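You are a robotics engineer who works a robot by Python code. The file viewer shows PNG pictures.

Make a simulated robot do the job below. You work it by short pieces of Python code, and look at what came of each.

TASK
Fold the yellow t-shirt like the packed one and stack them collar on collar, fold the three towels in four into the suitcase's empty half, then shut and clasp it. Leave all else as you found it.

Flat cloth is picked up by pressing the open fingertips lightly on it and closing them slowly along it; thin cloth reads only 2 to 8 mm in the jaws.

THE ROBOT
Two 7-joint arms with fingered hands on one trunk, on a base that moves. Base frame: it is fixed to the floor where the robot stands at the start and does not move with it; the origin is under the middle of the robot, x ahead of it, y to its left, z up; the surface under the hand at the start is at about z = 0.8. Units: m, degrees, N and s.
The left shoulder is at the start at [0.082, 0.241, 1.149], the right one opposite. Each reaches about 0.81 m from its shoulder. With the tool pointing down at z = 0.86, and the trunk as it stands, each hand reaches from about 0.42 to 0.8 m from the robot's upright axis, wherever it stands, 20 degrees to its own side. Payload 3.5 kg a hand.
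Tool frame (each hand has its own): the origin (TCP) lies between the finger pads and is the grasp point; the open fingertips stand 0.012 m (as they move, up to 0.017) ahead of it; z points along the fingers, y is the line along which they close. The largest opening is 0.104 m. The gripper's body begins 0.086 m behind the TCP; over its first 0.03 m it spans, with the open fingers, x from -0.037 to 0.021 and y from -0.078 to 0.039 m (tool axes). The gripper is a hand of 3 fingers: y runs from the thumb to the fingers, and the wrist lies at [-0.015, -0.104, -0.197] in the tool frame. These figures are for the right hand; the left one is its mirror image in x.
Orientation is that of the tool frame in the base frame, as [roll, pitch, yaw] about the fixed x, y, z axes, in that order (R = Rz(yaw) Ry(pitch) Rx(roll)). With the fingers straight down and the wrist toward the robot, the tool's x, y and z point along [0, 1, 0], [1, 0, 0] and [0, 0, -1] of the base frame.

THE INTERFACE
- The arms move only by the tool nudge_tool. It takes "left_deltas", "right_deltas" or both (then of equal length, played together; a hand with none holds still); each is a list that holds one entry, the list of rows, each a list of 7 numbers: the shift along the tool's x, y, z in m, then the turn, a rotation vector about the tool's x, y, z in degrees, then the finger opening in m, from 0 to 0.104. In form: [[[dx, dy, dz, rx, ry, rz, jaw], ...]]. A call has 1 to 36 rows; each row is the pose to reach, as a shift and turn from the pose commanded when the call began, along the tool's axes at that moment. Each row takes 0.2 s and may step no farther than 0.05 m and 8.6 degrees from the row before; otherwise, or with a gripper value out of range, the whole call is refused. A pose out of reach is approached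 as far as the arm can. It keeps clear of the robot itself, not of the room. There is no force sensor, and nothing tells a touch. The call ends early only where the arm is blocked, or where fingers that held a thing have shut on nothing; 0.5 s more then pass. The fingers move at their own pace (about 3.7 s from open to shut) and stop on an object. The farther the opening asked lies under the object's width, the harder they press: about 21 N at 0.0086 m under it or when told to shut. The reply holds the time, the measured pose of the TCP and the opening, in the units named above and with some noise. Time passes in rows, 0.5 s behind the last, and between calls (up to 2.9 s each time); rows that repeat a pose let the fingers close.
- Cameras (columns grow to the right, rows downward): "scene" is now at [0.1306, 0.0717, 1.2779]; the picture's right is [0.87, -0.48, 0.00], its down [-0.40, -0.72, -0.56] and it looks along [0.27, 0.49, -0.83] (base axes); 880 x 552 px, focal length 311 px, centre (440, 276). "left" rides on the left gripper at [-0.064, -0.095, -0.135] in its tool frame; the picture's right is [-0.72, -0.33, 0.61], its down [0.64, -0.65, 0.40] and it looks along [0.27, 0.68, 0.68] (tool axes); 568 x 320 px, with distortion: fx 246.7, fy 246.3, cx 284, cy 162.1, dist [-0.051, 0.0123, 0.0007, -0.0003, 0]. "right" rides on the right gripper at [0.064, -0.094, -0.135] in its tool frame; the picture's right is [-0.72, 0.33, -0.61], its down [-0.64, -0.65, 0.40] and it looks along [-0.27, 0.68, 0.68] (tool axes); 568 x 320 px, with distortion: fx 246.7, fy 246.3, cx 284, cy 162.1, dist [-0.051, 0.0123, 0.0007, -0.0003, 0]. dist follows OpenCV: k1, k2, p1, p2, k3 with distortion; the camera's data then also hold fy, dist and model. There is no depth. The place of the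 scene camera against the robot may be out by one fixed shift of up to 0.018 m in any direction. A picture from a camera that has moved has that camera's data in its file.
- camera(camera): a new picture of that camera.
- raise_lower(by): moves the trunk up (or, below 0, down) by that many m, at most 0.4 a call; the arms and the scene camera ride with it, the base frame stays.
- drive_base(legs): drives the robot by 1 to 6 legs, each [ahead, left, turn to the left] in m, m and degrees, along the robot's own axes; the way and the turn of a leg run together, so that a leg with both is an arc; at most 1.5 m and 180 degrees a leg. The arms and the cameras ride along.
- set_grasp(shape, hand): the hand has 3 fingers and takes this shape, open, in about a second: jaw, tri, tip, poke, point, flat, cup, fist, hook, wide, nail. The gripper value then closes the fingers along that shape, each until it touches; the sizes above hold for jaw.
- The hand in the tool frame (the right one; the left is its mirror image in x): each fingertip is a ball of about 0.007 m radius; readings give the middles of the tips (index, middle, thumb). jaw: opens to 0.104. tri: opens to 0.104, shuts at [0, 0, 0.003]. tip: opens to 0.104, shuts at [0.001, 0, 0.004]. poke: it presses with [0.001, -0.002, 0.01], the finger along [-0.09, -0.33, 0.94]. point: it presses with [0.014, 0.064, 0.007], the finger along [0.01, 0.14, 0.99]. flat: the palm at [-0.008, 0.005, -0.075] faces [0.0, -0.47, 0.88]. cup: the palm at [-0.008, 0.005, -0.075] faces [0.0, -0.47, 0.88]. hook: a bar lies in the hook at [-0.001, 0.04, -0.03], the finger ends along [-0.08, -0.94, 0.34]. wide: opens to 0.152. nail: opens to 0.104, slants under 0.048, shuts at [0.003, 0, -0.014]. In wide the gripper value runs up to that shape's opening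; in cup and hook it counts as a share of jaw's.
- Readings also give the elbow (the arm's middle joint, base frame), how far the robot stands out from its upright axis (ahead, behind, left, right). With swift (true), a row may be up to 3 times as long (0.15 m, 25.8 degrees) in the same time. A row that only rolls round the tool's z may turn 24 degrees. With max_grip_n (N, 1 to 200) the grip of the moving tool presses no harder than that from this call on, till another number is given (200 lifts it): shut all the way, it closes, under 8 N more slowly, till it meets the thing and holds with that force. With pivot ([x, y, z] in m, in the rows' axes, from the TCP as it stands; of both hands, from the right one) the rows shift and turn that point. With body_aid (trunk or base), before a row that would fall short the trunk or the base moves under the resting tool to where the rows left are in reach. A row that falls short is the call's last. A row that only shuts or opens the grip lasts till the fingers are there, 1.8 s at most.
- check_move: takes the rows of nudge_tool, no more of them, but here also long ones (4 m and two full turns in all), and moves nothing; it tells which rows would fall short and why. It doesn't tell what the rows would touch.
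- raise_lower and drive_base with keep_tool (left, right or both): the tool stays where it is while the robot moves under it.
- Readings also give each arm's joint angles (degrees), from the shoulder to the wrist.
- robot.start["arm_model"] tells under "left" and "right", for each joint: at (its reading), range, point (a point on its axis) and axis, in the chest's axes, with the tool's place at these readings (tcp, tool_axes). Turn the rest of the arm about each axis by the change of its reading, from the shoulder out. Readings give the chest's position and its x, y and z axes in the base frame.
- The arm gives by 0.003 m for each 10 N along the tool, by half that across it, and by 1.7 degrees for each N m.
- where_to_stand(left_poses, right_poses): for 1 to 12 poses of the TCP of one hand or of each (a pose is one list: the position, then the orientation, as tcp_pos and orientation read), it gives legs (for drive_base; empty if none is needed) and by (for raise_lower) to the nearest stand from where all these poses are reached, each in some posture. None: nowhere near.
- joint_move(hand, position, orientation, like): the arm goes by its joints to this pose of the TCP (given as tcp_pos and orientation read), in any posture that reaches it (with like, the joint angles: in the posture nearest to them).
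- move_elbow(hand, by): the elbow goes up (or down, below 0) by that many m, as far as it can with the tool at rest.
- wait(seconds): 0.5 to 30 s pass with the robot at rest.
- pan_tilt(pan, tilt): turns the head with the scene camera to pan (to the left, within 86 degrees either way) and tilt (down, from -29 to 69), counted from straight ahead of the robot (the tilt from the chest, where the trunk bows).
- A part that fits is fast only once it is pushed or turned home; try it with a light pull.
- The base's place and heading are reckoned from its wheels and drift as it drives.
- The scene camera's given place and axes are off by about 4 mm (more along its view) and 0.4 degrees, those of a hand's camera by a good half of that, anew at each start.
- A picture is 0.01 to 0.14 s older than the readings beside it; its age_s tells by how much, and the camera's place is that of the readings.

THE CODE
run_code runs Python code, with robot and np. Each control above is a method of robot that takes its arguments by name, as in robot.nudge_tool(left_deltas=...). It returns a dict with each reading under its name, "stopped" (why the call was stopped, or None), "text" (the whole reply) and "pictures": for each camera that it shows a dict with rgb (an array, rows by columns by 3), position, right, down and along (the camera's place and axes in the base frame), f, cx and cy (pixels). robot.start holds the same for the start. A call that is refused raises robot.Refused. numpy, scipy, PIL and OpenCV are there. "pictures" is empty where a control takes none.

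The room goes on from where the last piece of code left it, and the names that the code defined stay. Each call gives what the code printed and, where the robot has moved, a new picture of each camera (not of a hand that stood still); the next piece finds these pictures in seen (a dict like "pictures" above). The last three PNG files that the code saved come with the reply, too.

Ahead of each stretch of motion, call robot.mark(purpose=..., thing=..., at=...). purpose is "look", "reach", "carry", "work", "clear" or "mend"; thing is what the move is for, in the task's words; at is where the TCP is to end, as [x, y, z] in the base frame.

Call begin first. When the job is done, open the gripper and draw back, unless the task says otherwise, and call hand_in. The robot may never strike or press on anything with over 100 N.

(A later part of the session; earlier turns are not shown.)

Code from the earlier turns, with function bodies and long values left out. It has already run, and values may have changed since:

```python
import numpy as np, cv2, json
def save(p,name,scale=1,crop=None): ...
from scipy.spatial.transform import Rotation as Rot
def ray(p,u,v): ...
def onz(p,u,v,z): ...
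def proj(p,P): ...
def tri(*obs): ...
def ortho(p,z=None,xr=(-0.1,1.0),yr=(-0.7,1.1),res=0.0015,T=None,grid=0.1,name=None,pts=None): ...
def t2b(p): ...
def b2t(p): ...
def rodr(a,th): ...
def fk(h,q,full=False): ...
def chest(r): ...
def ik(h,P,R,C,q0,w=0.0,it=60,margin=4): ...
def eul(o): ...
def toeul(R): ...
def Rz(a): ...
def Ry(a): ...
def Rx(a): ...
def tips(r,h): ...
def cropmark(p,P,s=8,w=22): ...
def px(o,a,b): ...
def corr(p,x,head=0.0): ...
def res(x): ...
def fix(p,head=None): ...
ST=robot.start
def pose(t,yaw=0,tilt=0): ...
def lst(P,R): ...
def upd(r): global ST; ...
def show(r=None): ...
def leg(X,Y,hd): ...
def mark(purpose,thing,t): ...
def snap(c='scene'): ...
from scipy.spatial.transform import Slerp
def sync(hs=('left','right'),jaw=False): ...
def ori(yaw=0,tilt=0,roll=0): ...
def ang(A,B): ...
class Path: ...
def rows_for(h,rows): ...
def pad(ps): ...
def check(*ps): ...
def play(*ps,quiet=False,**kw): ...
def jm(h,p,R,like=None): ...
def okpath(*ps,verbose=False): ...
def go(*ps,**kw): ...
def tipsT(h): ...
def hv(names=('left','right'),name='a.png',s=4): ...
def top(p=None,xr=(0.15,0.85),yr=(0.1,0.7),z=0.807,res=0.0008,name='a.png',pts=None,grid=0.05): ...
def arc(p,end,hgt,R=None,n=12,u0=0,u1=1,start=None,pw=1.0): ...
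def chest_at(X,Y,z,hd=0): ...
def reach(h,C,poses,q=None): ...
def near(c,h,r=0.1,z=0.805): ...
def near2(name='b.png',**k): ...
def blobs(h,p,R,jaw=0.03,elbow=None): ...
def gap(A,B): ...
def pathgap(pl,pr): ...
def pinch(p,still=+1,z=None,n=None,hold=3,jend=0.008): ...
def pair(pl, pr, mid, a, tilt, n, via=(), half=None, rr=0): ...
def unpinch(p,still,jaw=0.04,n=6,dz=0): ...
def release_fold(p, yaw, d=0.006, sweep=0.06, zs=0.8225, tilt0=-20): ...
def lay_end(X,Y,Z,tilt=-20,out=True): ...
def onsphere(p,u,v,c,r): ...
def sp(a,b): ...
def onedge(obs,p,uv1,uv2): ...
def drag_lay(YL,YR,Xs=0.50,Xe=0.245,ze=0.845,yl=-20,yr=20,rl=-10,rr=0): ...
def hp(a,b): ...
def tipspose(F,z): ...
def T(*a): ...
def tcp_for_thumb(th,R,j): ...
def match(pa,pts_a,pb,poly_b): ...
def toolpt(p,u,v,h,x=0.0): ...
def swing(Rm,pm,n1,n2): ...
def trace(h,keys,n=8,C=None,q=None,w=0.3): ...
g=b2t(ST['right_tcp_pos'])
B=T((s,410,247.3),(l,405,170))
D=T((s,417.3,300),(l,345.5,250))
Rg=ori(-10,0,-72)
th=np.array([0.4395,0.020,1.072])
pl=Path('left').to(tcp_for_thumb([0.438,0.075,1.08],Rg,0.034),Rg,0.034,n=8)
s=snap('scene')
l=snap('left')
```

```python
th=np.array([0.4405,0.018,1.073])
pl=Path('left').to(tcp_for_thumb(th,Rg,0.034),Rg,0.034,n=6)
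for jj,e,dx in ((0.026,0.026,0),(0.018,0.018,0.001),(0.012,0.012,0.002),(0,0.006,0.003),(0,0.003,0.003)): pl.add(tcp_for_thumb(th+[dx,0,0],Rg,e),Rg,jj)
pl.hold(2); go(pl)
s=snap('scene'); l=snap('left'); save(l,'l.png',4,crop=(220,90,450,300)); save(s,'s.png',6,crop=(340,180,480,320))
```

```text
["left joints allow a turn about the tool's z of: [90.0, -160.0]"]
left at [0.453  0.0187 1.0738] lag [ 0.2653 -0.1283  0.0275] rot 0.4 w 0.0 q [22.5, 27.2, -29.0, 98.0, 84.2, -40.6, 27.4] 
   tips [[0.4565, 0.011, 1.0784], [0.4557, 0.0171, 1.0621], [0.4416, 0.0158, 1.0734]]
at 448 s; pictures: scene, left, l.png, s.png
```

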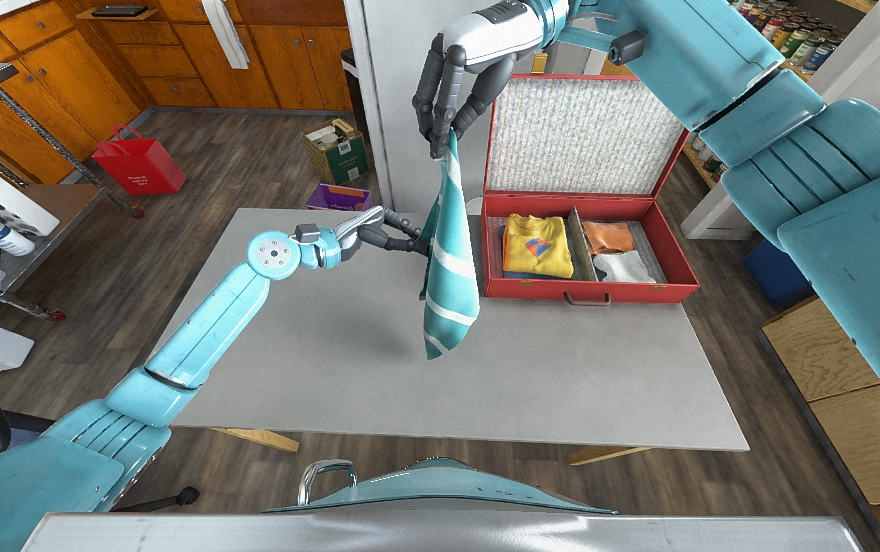

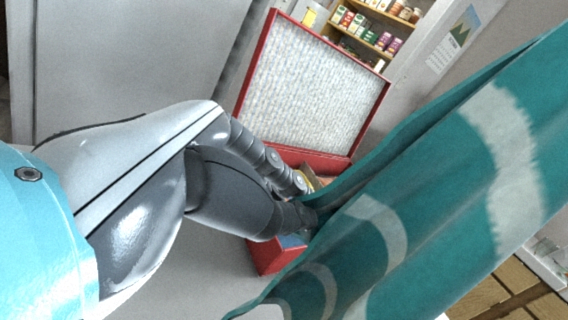

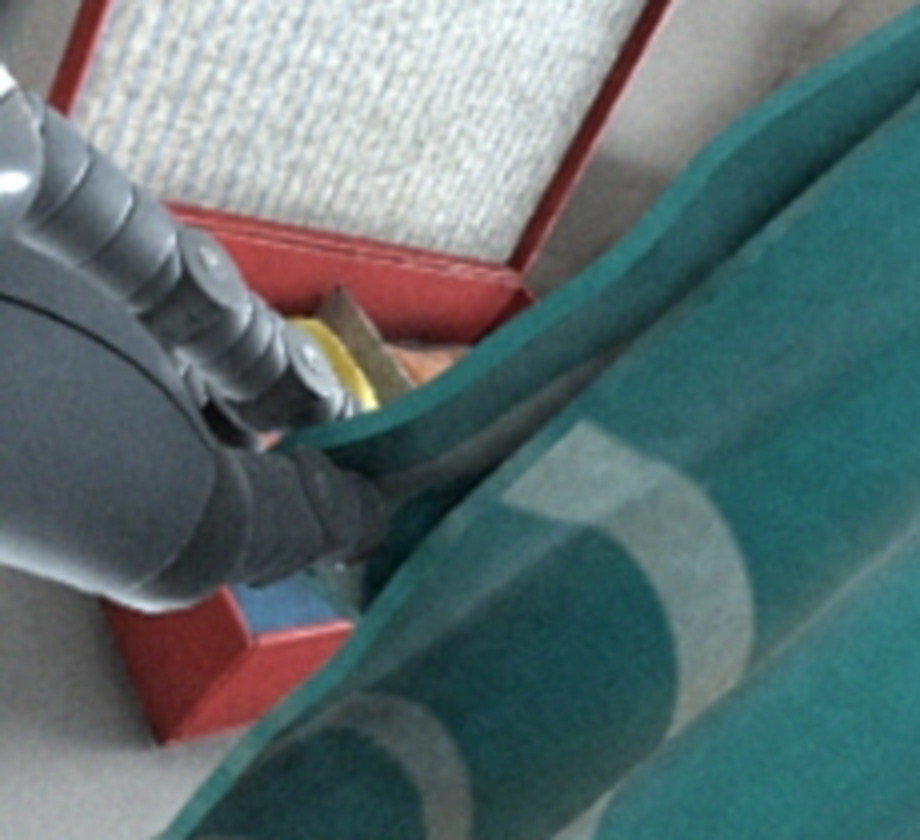

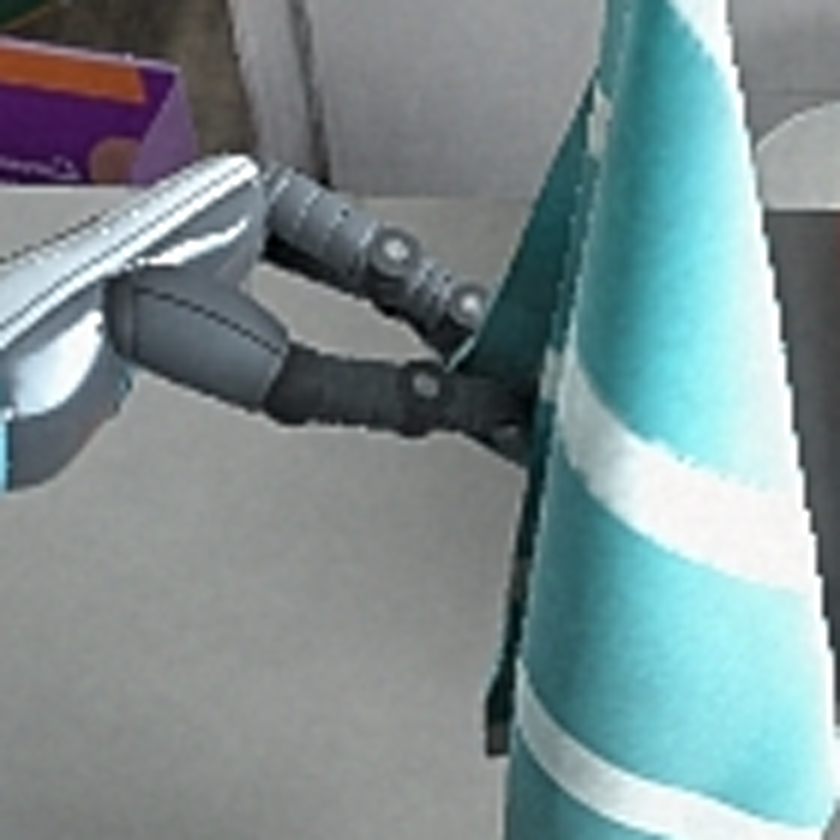

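```python
YL,YR=0.162,-0.044
mark('work','teal towel',[0.54,YR,1.20])
n=20
pl=Path('left'); pr=Path('right')
pL0,RL0,_=pl.last; pR0,RR0,_=pr.last
m0=(pL0+pR0)/2; m1=np.array([0.54,(YL+YR)/2,1.20]); d0=pL0-pR0; a0=np.arctan2(d0[2],d0[1])
sL=Slerp([0,1],Rot.from_matrix([RL0,ori(-15,25,-12)])); sR=Slerp([0,1],Rot.from_matrix([RR0,ori(15,25,-8)]))
for u in np.linspace(0,1,n+1)[1:]:
    s_=0.5*u+0.5*(0.5-0.5*np.cos(np.pi*u)); a=a0*(1-s_); m=m0+(m1-m0)*s_
    d=np.array([d0[0]*(1-s_),np.cos(a)*0.205,np.sin(a)*0.205])
    pl.add(m+d/2,sL(s_).as_matrix()); pr.add(m-d/2,sR(s_).as_matrix())
print(pathgap(pl,pr)); go(pl,pr)
s=snap('scene'); save(s,'s.png',3,crop=(250,60,560,340)); l=snap('left'); r=snap('right'); save(l,'l.png',2); save(r,'r.png',2)
```

```text
(0.109, 19)
["left joints allow a turn about the tool's z of: [190.0, -70.0]", "right joints allow a turn about the tool's z of: [130.0, -160.0]"]
left at [0.54   0.1611 1.2005] lag [-0.016  -0.4424  0.5   ] rot 0.1 w 0.0 q [47.9, 42.8, -31.7, 112.8, 45.2, -61.9, 32.5] 
   tips [[0.5419, 0.1529, 1.2003], [0.544, 0.1672, 1.1956], [0.5312, 0.16, 1.1936]]
right at [ 0.5396 -0.0448  1.2007] lag [-0.4103 -1.2925  0.7   ] rot 0.2 w 0.0 q [85.0, 23.6, -81.7, 107.7, 24.3, -80.5, 69.0] 
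   tips [[0.5456, -0.0374, 1.1982], [0.5382, -0.0558, 1.2007], [0.5395, -0.0445, 1.1984]]
at 454 s; pictures: scene, right, left, s.png, l.png, r.png
```

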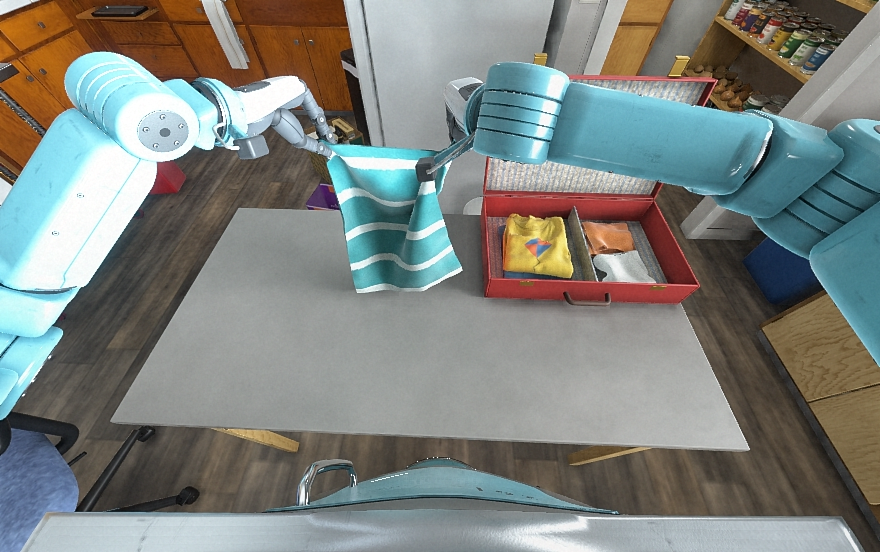

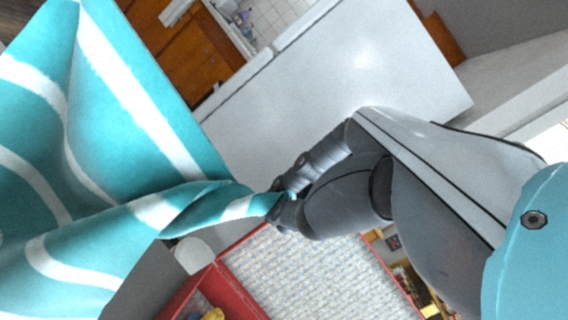

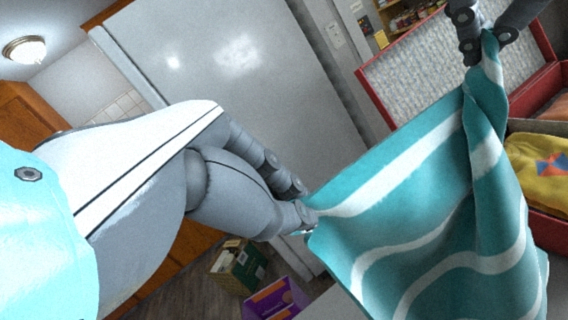

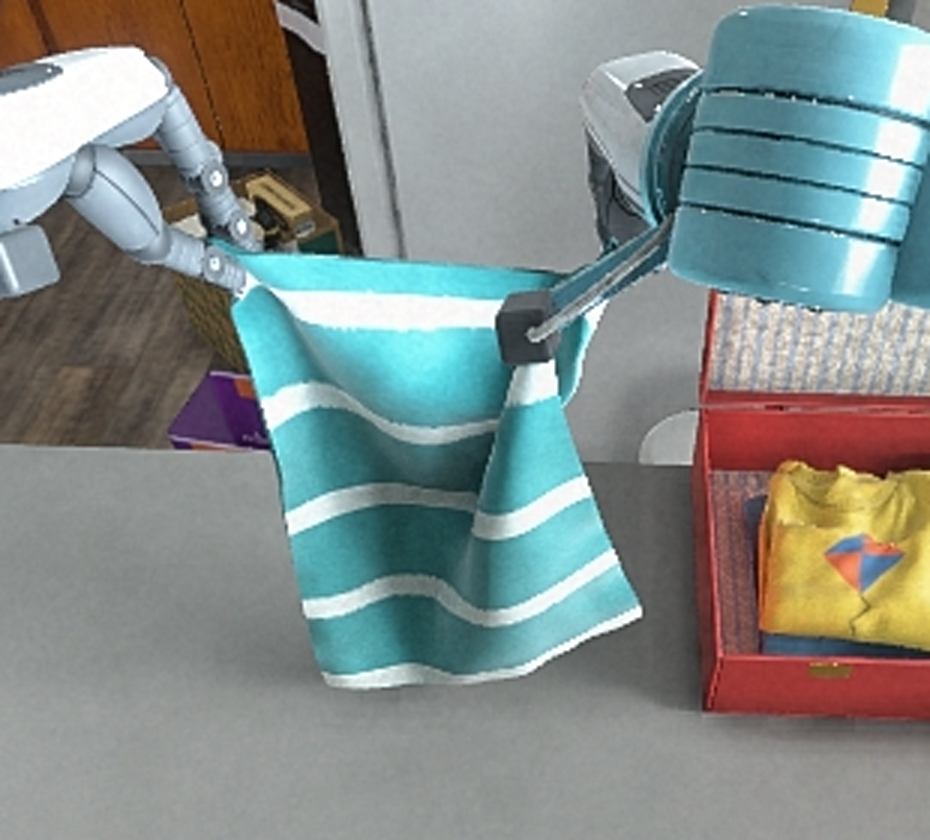

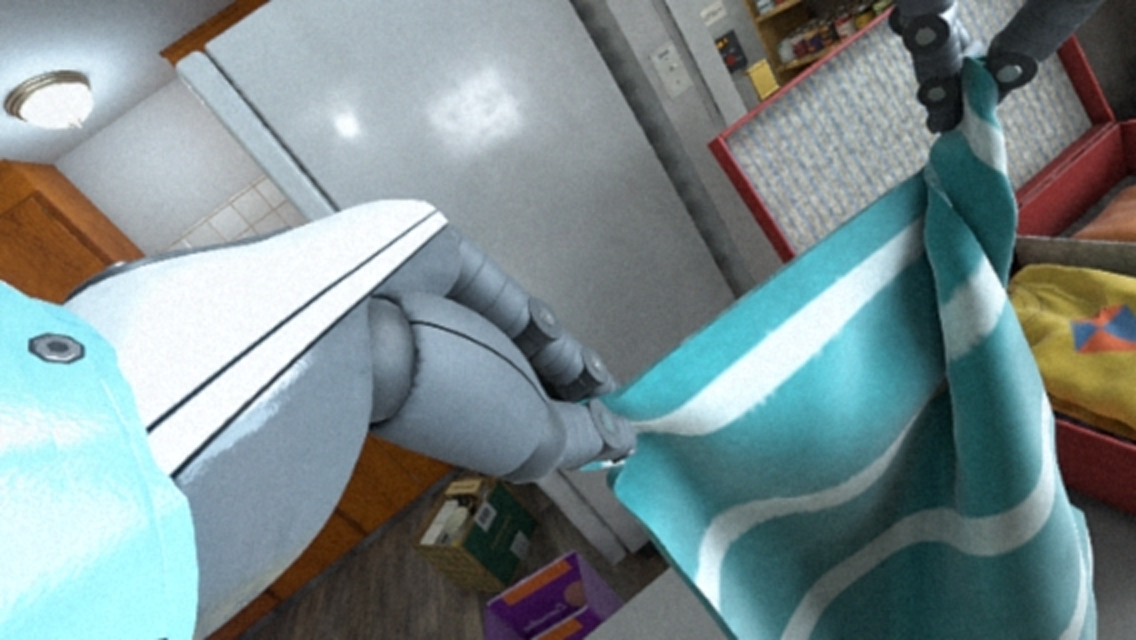

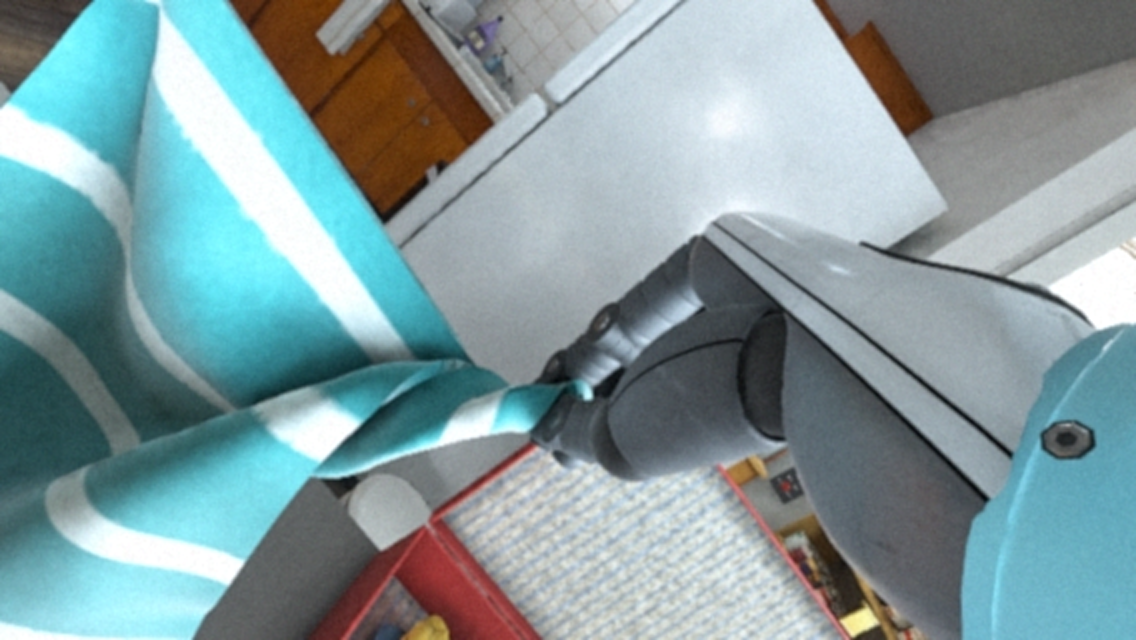

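```python
mark('mend','teal towel',[0.47,-0.10,1.08])
pl=Path('left').to([0.47,0.085,1.28],ori(-15,15,8),n=12).hold(9)
pr=Path('right').to([0.47,-0.015,1.105],ori(5,5,55),via=[[0.505,-0.058,1.16]],n=12).hold(2,0.03).to([0.47,-0.10,1.085],ori(5,0,72),0.045,n=5).hold(2)
print([round(float(np.linalg.norm(a[0]-b[0])),3) for a,b in zip(pl.rows,pr.rows)],pathgap(pl,pr)); go(pl,pr)
s=snap('scene'); save(s,'s.png',3,crop=(250,60,560,380)); l=snap('left'); r=snap('right'); save(r,'r.png',2)
```

```text
[0.205, 0.205, 0.204, 0.203, 0.202, 0.201, 0.199, 0.198, 0.197, 0.198, 0.2, 0.202, 0.202, 0.202, 0.211, 0.225, 0.242, 0.258, 0.269, 0.269, 0.269] (0.111, 0)
["left joints allow a turn about the tool's z of: [210.0, -140.0]", "right joints allow a turn about the tool's z of: [160.0, -100.0]"]
left at [0.4696 0.0852 1.2806] lag [-0.4234  0.1988  0.6   ] rot 0.2 w 0.0 q [76.4, 25.3, -48.7, 120.1, 38.3, -107.2, 46.9] 
   tips [[0.4723, 0.078, 1.2773], [0.4724, 0.0931, 1.278], [0.4602, 0.0855, 1.2743]]
right at [ 0.4697 -0.1009  1.0857] lag [-0.3133 -0.8625  0.7   ] rot 0.3 w 0.0445 q [79.9, 51.1, -113.0, 98.7, 64.0, 17.1, 88.9] 
   tips [[0.4985, -0.0927, 1.0909], [0.4985, -0.0975, 1.0745], [0.4396, -0.1003, 1.0845]]
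at 461 s; pictures: scene, right, left, s.png, r.png
```

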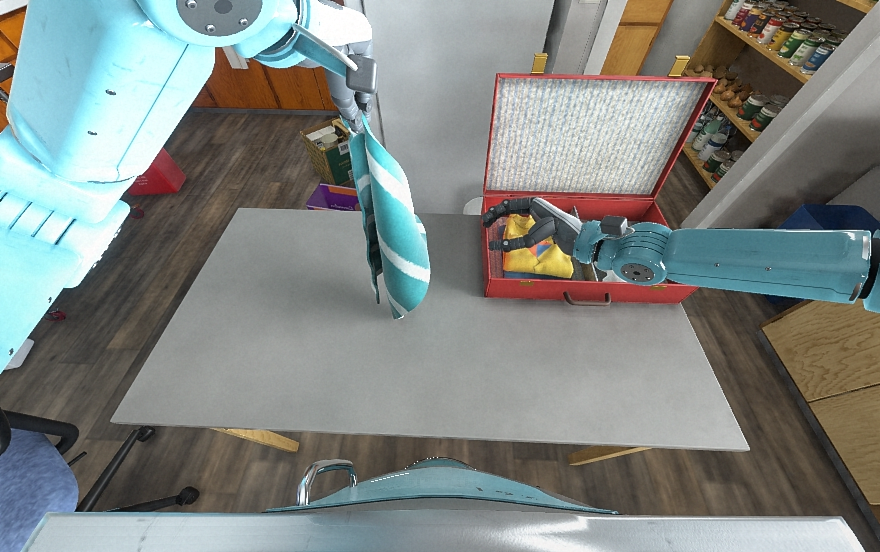

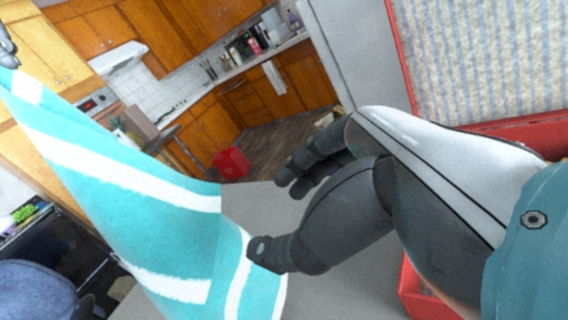

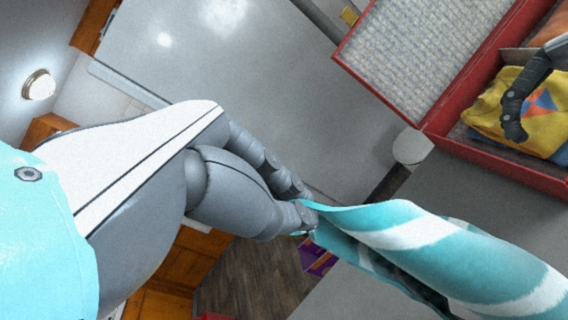

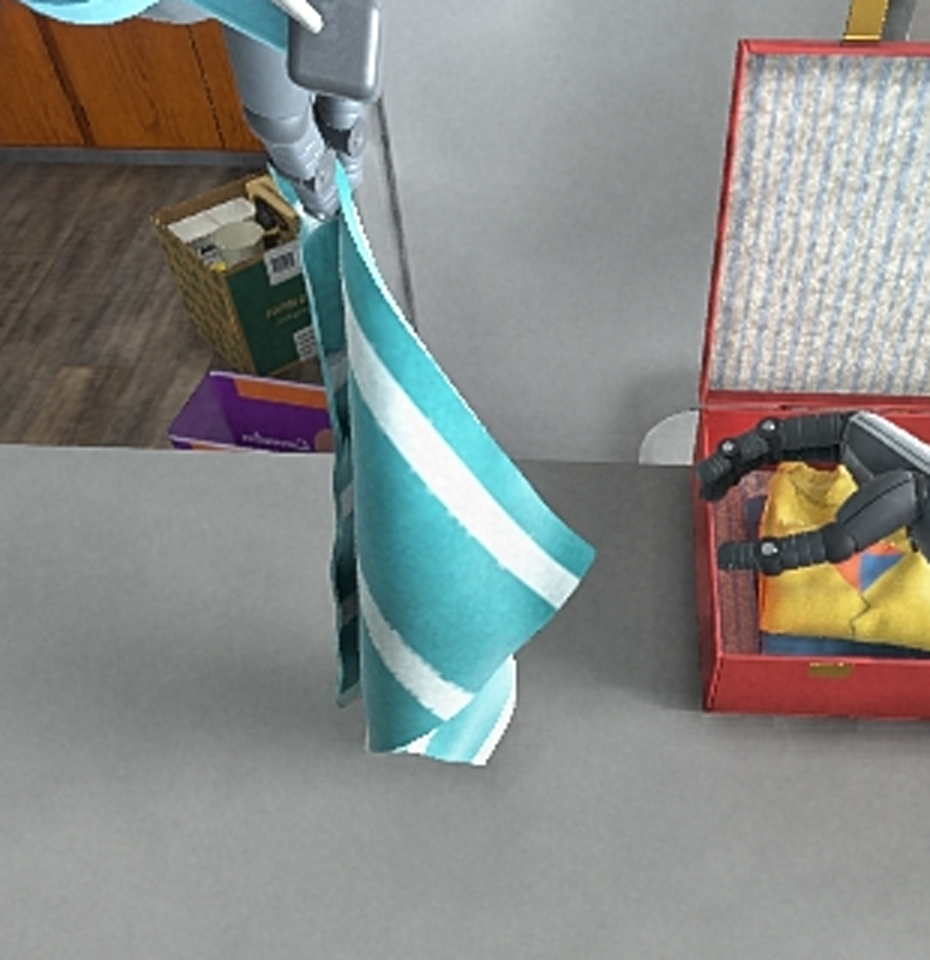

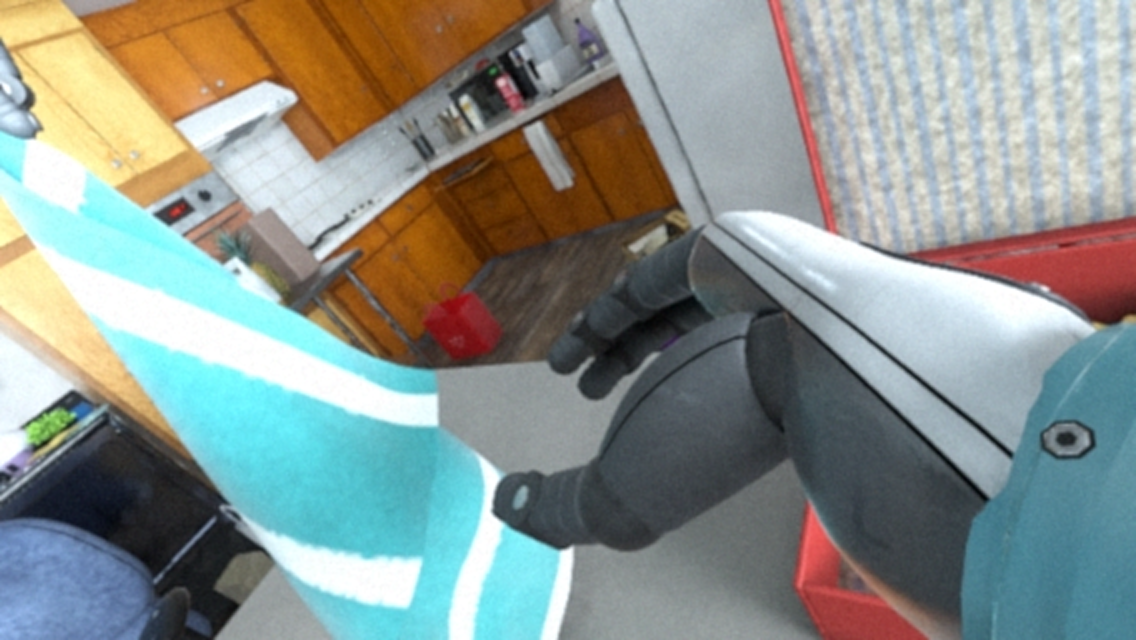

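```python
s=snap('scene'); l=snap('left'); r=snap('right')
save(s,'s.png',5,crop=(320,90,480,330)); save(r,'r.png',3,crop=(0,20,330,320)); save(l,'l.png',3,crop=(260,130,568,320))
```

```text
at 464 s; pictures: s.png, r.png, l.png
```

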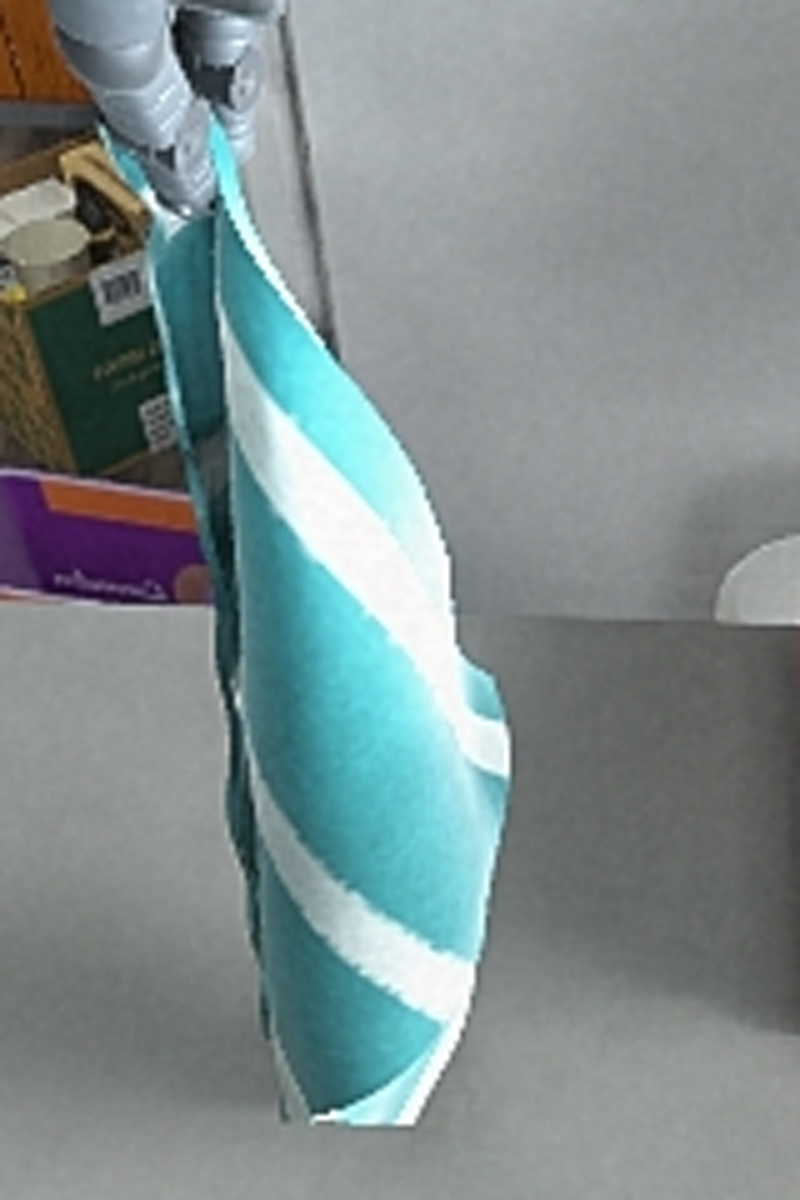

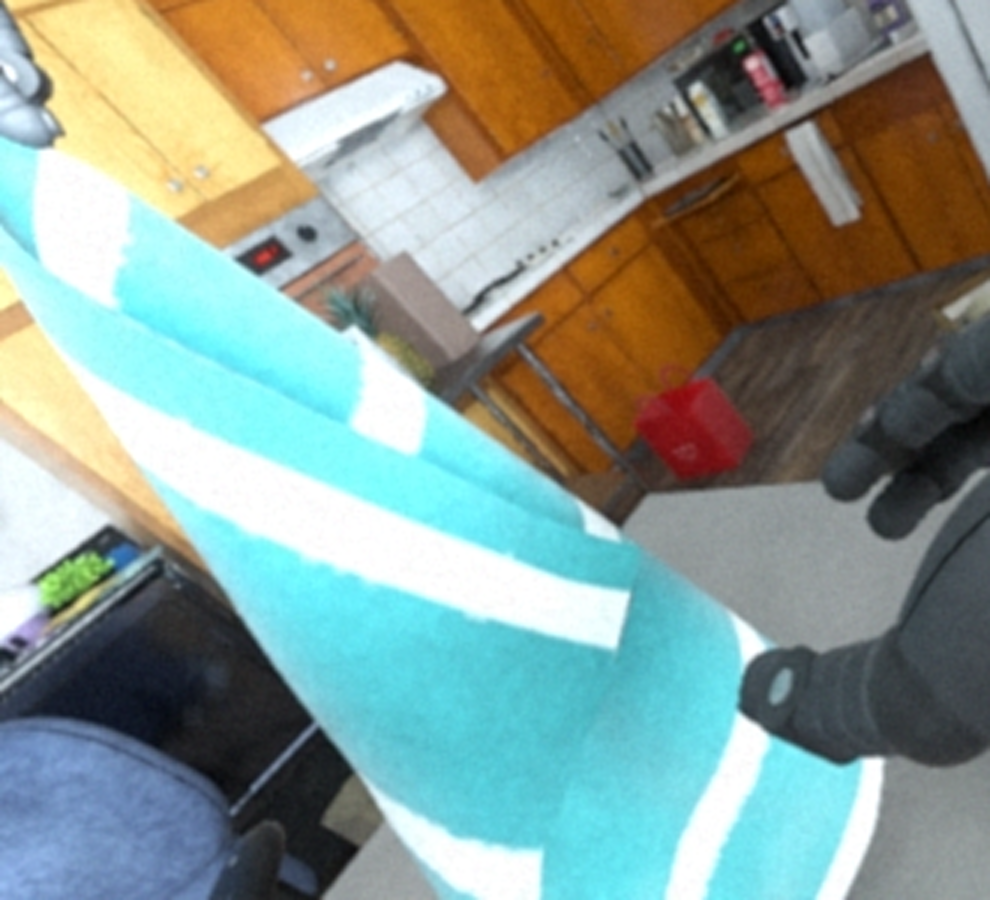

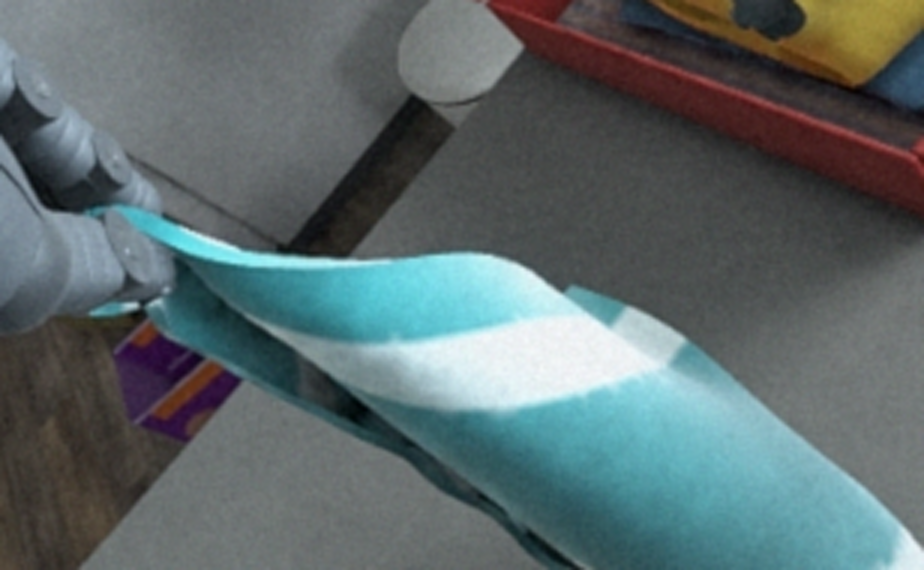

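```python
g=b2t(ST['left_tcp_pos'])
Cc=T((s,418.5,225),(r,212.5,201),(l,450,225.5)); print('C',Cc,np.linalg.norm(Cc[0]-g))
print('s1',T((s,421,234),(r,209.5,217),(l,469,233)))
print('s2',T((s,421.5,245),(r,205.5,236),(l,488,243)))
print('stripe2 end',T((s,414.5,283),(r,181,304)))
print('upper',match(r,[(190,193),(165,182),(135,167),(100,150)],s,[(419,225),(411,220),(410,200),(402,181),(386,160)]))
```

```text
C (array([0.4998, 0.0262, 1.0652]), ([0.0012436685005290133, 0.0003252885662683483, 0.0010877567504396627],)) 0.22536963158538595
s1 (array([0.4821, 0.0211, 1.0593]), ([0.0018140898645580882, 0.0006579109973660655, 0.001348964257878165],))
s2 (array([0.4641, 0.0193, 1.0509]), ([0.0020313533330894723, 0.0009392223852587137, 0.0016397234460619086],))
stripe2 end (array([0.4022, 0.0321, 1.0213]), ([0.0006996506113057394, 0.0006996506113058025],))
upper [(array([0.493, 0.039, 1.087]), 0.0001), (array([0.481, 0.037, 1.116]), 0.0001), (array([0.471, 0.034, 1.148]), 0.0001), (array([0.461, 0.038, 1.177]), 0.0)]
at 464 s; pictures: none, as the robot has not moved
```

```python
trace('left',[([0.47,0.085,1.27],ori(-92,20,0))])
mark('mend','teal towel',[0.47,0.085,1.27])
pl=Path('left').to([0.47,0.085,1.27],ori(-92,20,0),n=14).hold(4)
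pr=Path('right').to([0.44,-0.06,1.075],ori(20,0,72),0.04,n=14).hold(4)
go(pl,pr)
```

```text
left [0.47, 0.085, 1.27] [ 77.  33. -46.  80. 113. -83. -46.] err 0.000 [0.28 0.37 1.29]
["left joints allow a turn about the tool's z of: [60.0, -230.0]", "right joints allow a turn about the tool's z of: [40.0, -80.0]"]
left at [0.4698 0.0847 1.2705] lag [-0.2124 -0.3261  0.5   ] rot 0.3 w 0.0 q [70.4, 25.8, -31.2, 80.3, 101.7, -92.3, -43.0] 
   tips [[0.4634, 0.0794, 1.2673], [0.4789, 0.0849, 1.268], [0.467, 0.0925, 1.2628]]
right at [ 0.4397 -0.0607  1.0755] lag [-0.3467 -0.6556  0.5   ] rot 0.3 w 0.0378 q [88.5, 40.1, -127.5, 91.5, 49.5, 30.1, 106.0] 
   tips [[0.4635, -0.0459, 1.0801], [0.4648, -0.0508, 1.0636], [0.4121, -0.0673, 1.0744]]
at 468 s; pictures: scene, right, left
```

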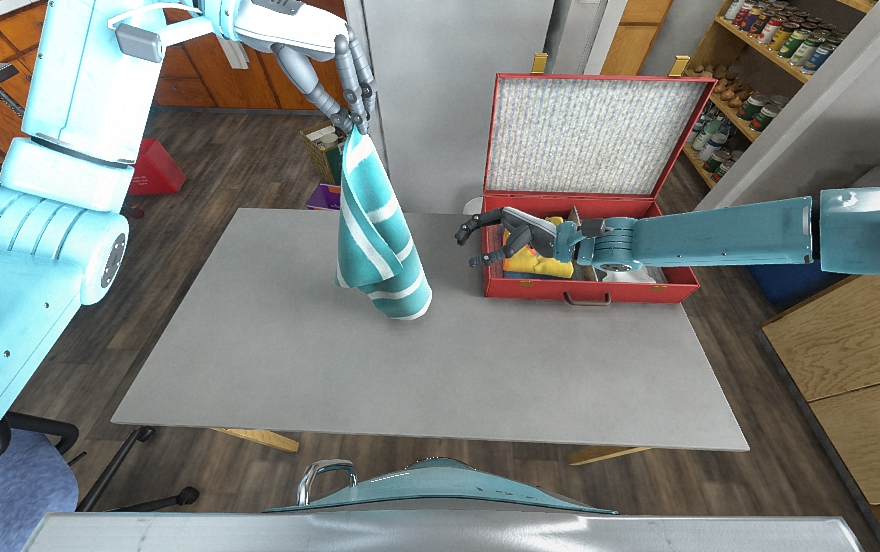

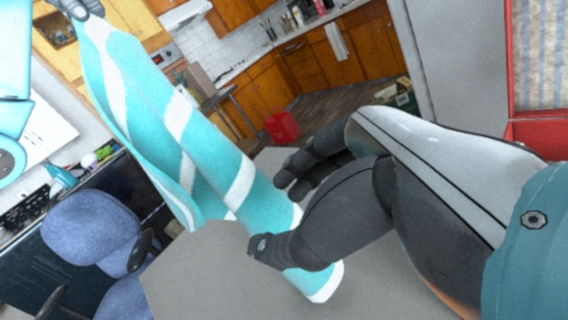

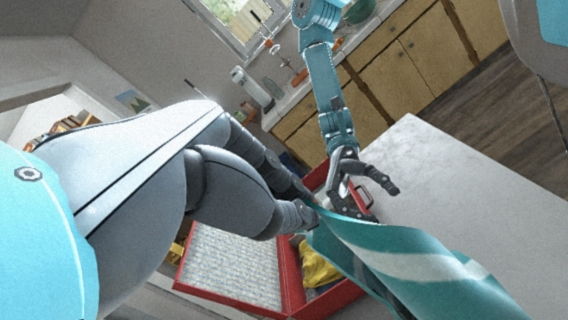

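```python
s=snap('scene'); l=snap('left'); r=snap('right')
save(s,'s.png',5,crop=(320,110,500,330)); save(r,'r.png',3,crop=(0,20,330,320))
```

```text
at 469 s; pictures: s.png, r.png
```

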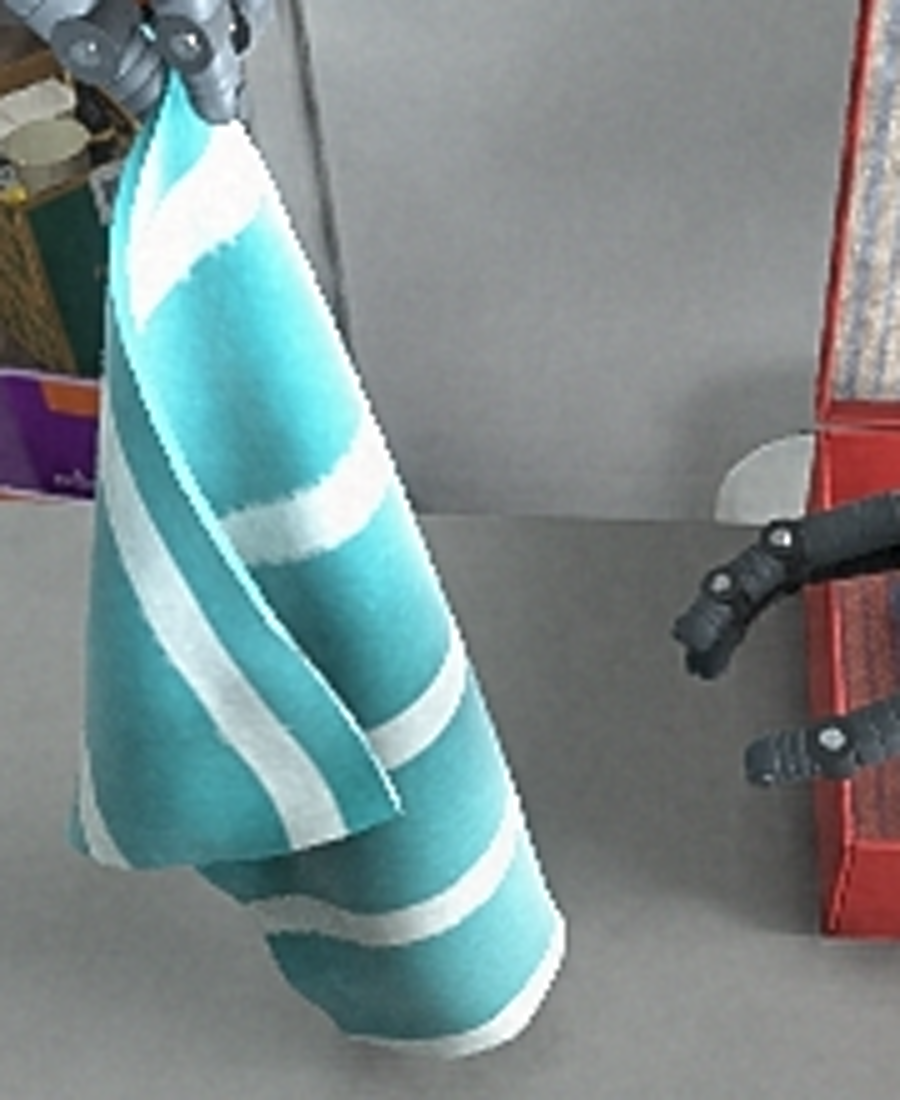

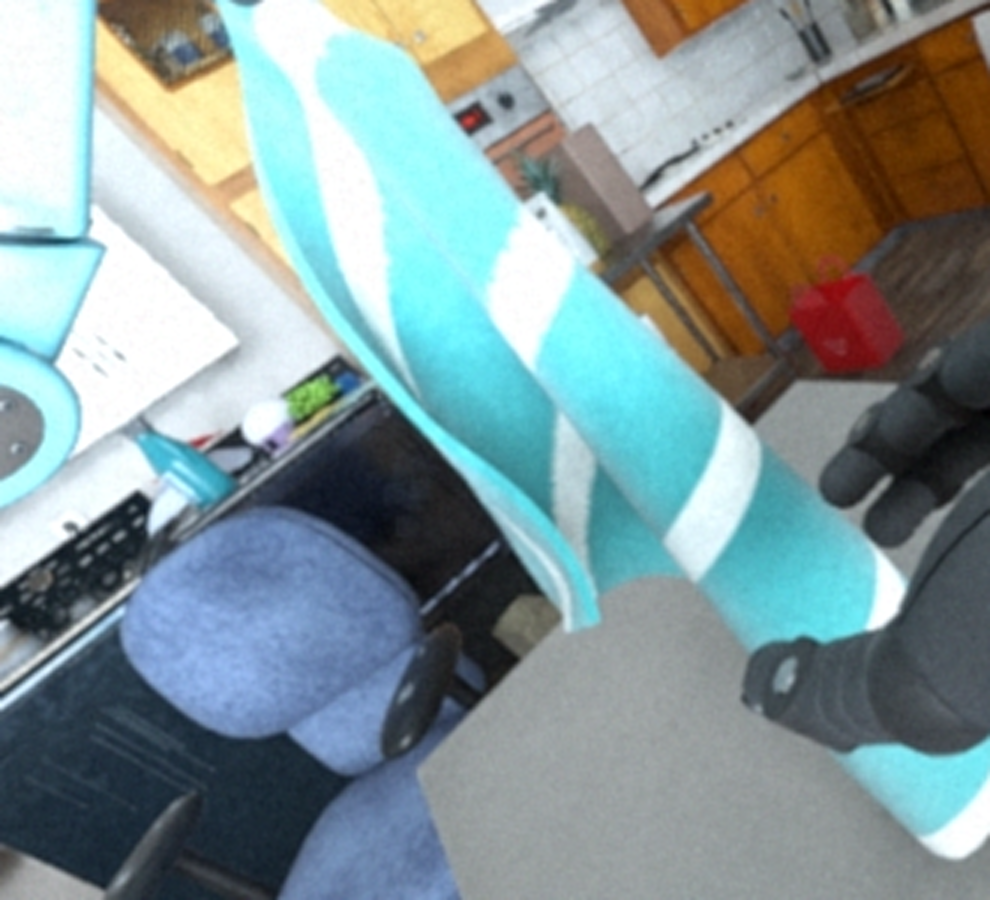

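```python
s=snap('scene'); r=snap('right'); save(s,'s.png',8,crop=(340,220,440,310)); save(r,'r.png',8,crop=(140,150,240,250))
g=b2t(ST['left_tcp_pos'])
Cc=T((s,400.2,272),(r,197.5,227)); print('C',Cc,np.linalg.norm(Cc[0]-g))
print('upper',match(r,[(192,208),(175,188),(150,167)],s,[(400,272),(394,257),(377,236),(362,212),(345,178)]))
print('s1',T((s,389,277),(r,191,229)))
print('behind',T((s,396,260),(r,228,207)))
```

```text
C (array([0.4039, 0.0544, 1.0536]), ([0.0006324332954867955, 0.0006324332954867351],)) 0.22869913518413196
upper [(array([0.415, 0.061, 1.07 ]), 0.0), (array([0.418, 0.072, 1.096]), 0.0001), (array([0.417, 0.082, 1.127]), 0.0002)]
s1 (array([0.3985, 0.0735, 1.0479]), ([0.0013707424645005544, 0.0013707424645006054],))
behind (array([0.4438, 0.0669, 1.0357]), ([0.000936080901551068, 0.0009360809015509322],))
at 472 s; pictures: s.png, r.png
```

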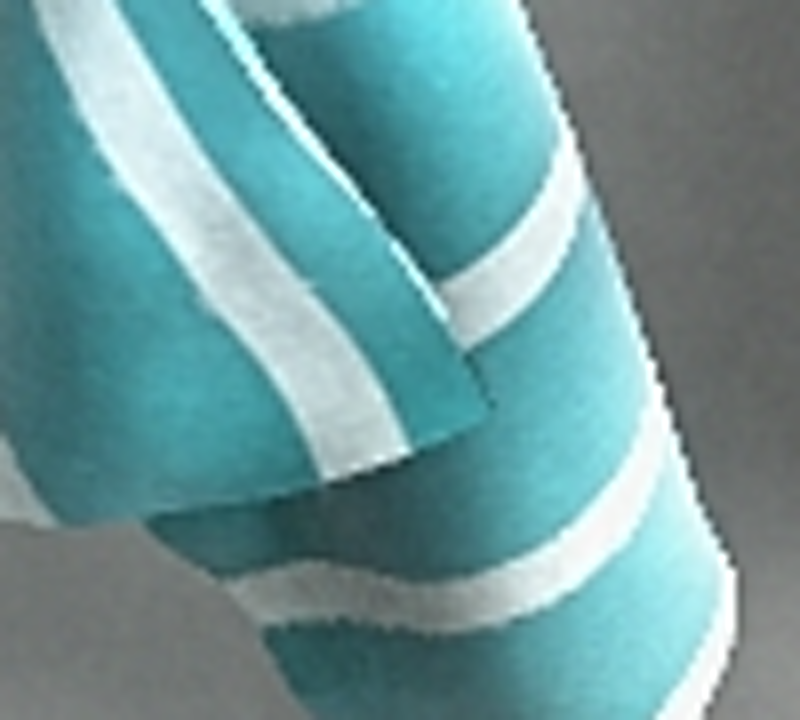

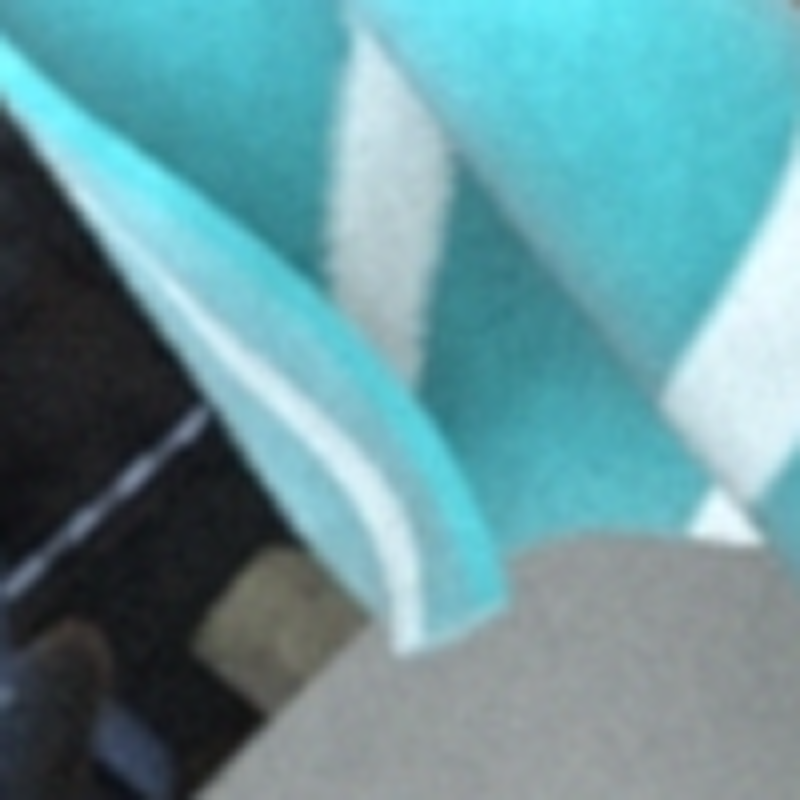

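```python
Cc=T((s,401.5,271.2),(r,202.5,225.4)); print(Cc)
g=Cc[0]+[-0.003,0.022,0.008]; Rg=ori(14,0,72)
mark('mend','teal towel',g)
pr=Path('right').to(g,Rg,0.034,via=[g+[0.008,-0.055,0.01]],n=8)
for jj in (0.025,0.016,0,0): pr.add(g,Rg,jj)
pr.hold(2); go(pr)
s=snap('scene'); r=snap('right'); save(r,'r.png',2); save(s,'s.png',5,crop=(320,150,500,330))
```

```text
(array([0.408 , 0.0529, 1.051 ]), ([0.0010722117662149986, 0.0010722117662150077],))
["right joints allow a turn about the tool's z of: [160.0, -100.0]"]
right at [0.4042 0.0746 1.0596] lag [-0.8221 -0.292   0.6   ] rot 0.3 w 0.0 q [45.5, 29.1, -73.9, 98.6, 54.1, -10.7, 73.7] 
   tips [[0.4083, 0.083, 1.0633], [0.4096, 0.0767, 1.0469], [0.3947, 0.0762, 1.0572]]
at 478 s; pictures: scene, right, r.png, s.png
```

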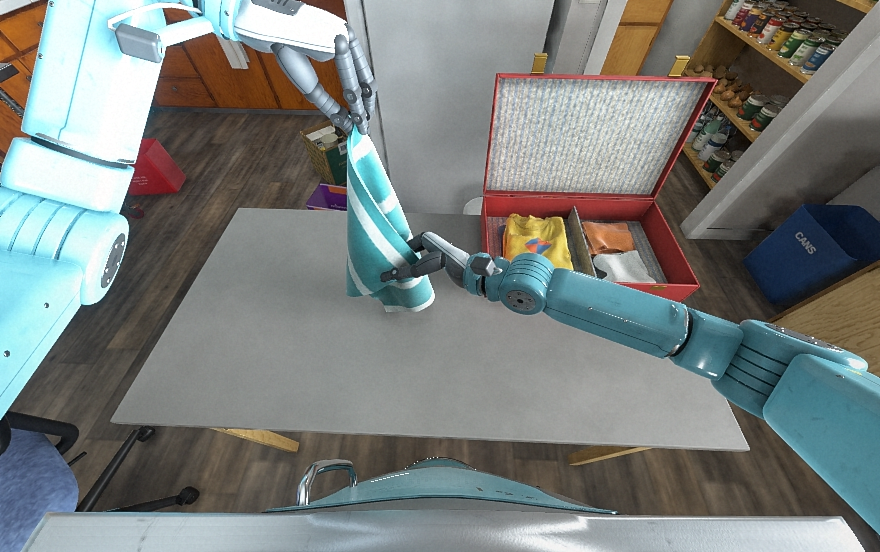

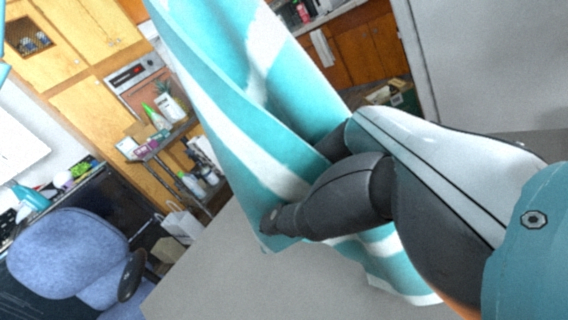

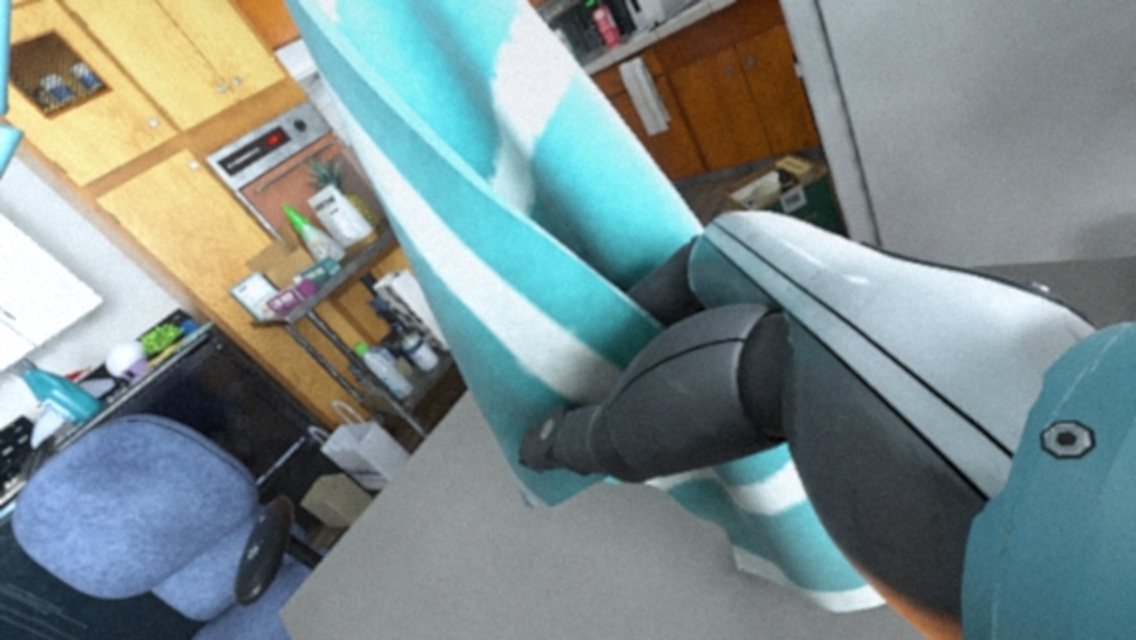

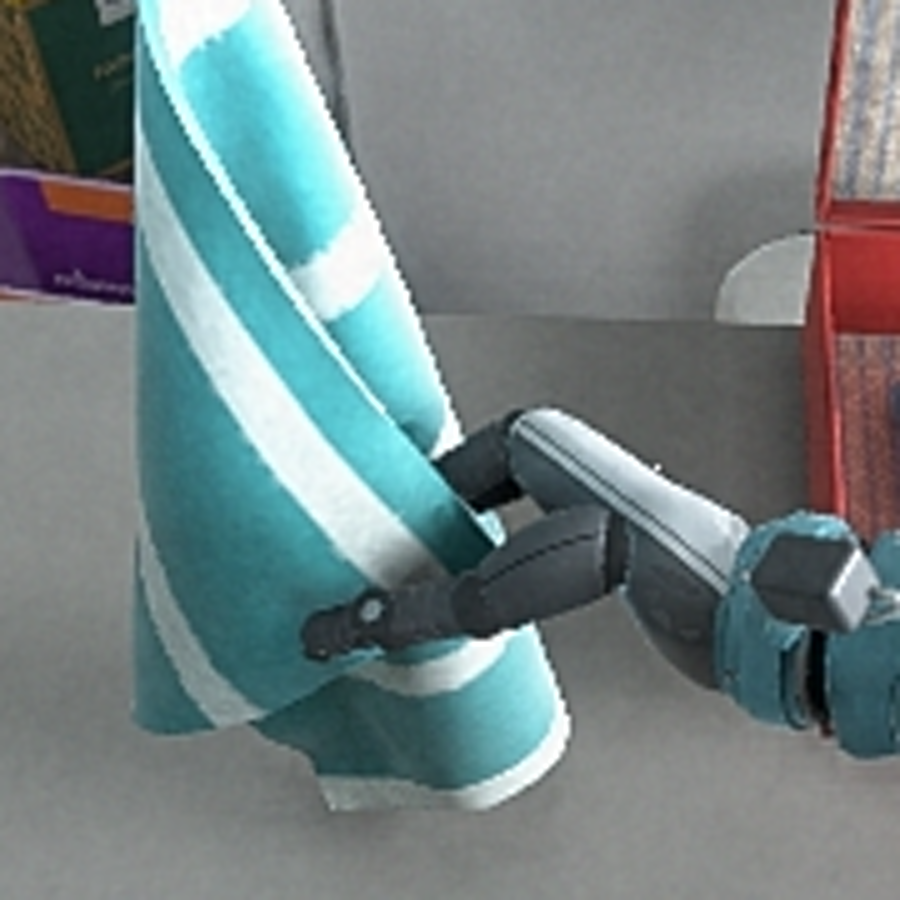

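```python
zv=b2t(Rg[:,2]); g2=g-0.034*zv+[0.002,0,-0.008]
mark('mend','teal towel',g2)
pr=Path('right').hold(2,0.022).to(g2,Rg,0.022,n=5).hold(1); go(pr)
s=snap('scene'); r=snap('right'); save(r,'r.png',2); save(s,'s.png',5,crop=(320,150,500,330))
```

```text
["right joints allow a turn about the tool's z of: [160.0, -100.0]"]
right at [0.4141 0.0428 1.0619] lag [-0.7421 -0.7546  0.3934] rot 0.4 w 0.0221 q [53.7, 35.0, -83.3, 98.9, 62.4, -3.3, 72.6] 
   tips [[0.4305, 0.0518, 1.0664], [0.4316, 0.0477, 1.0502], [0.3957, 0.0409, 1.0609]]
at 481 s; pictures: scene, right, r.png, s.png
```

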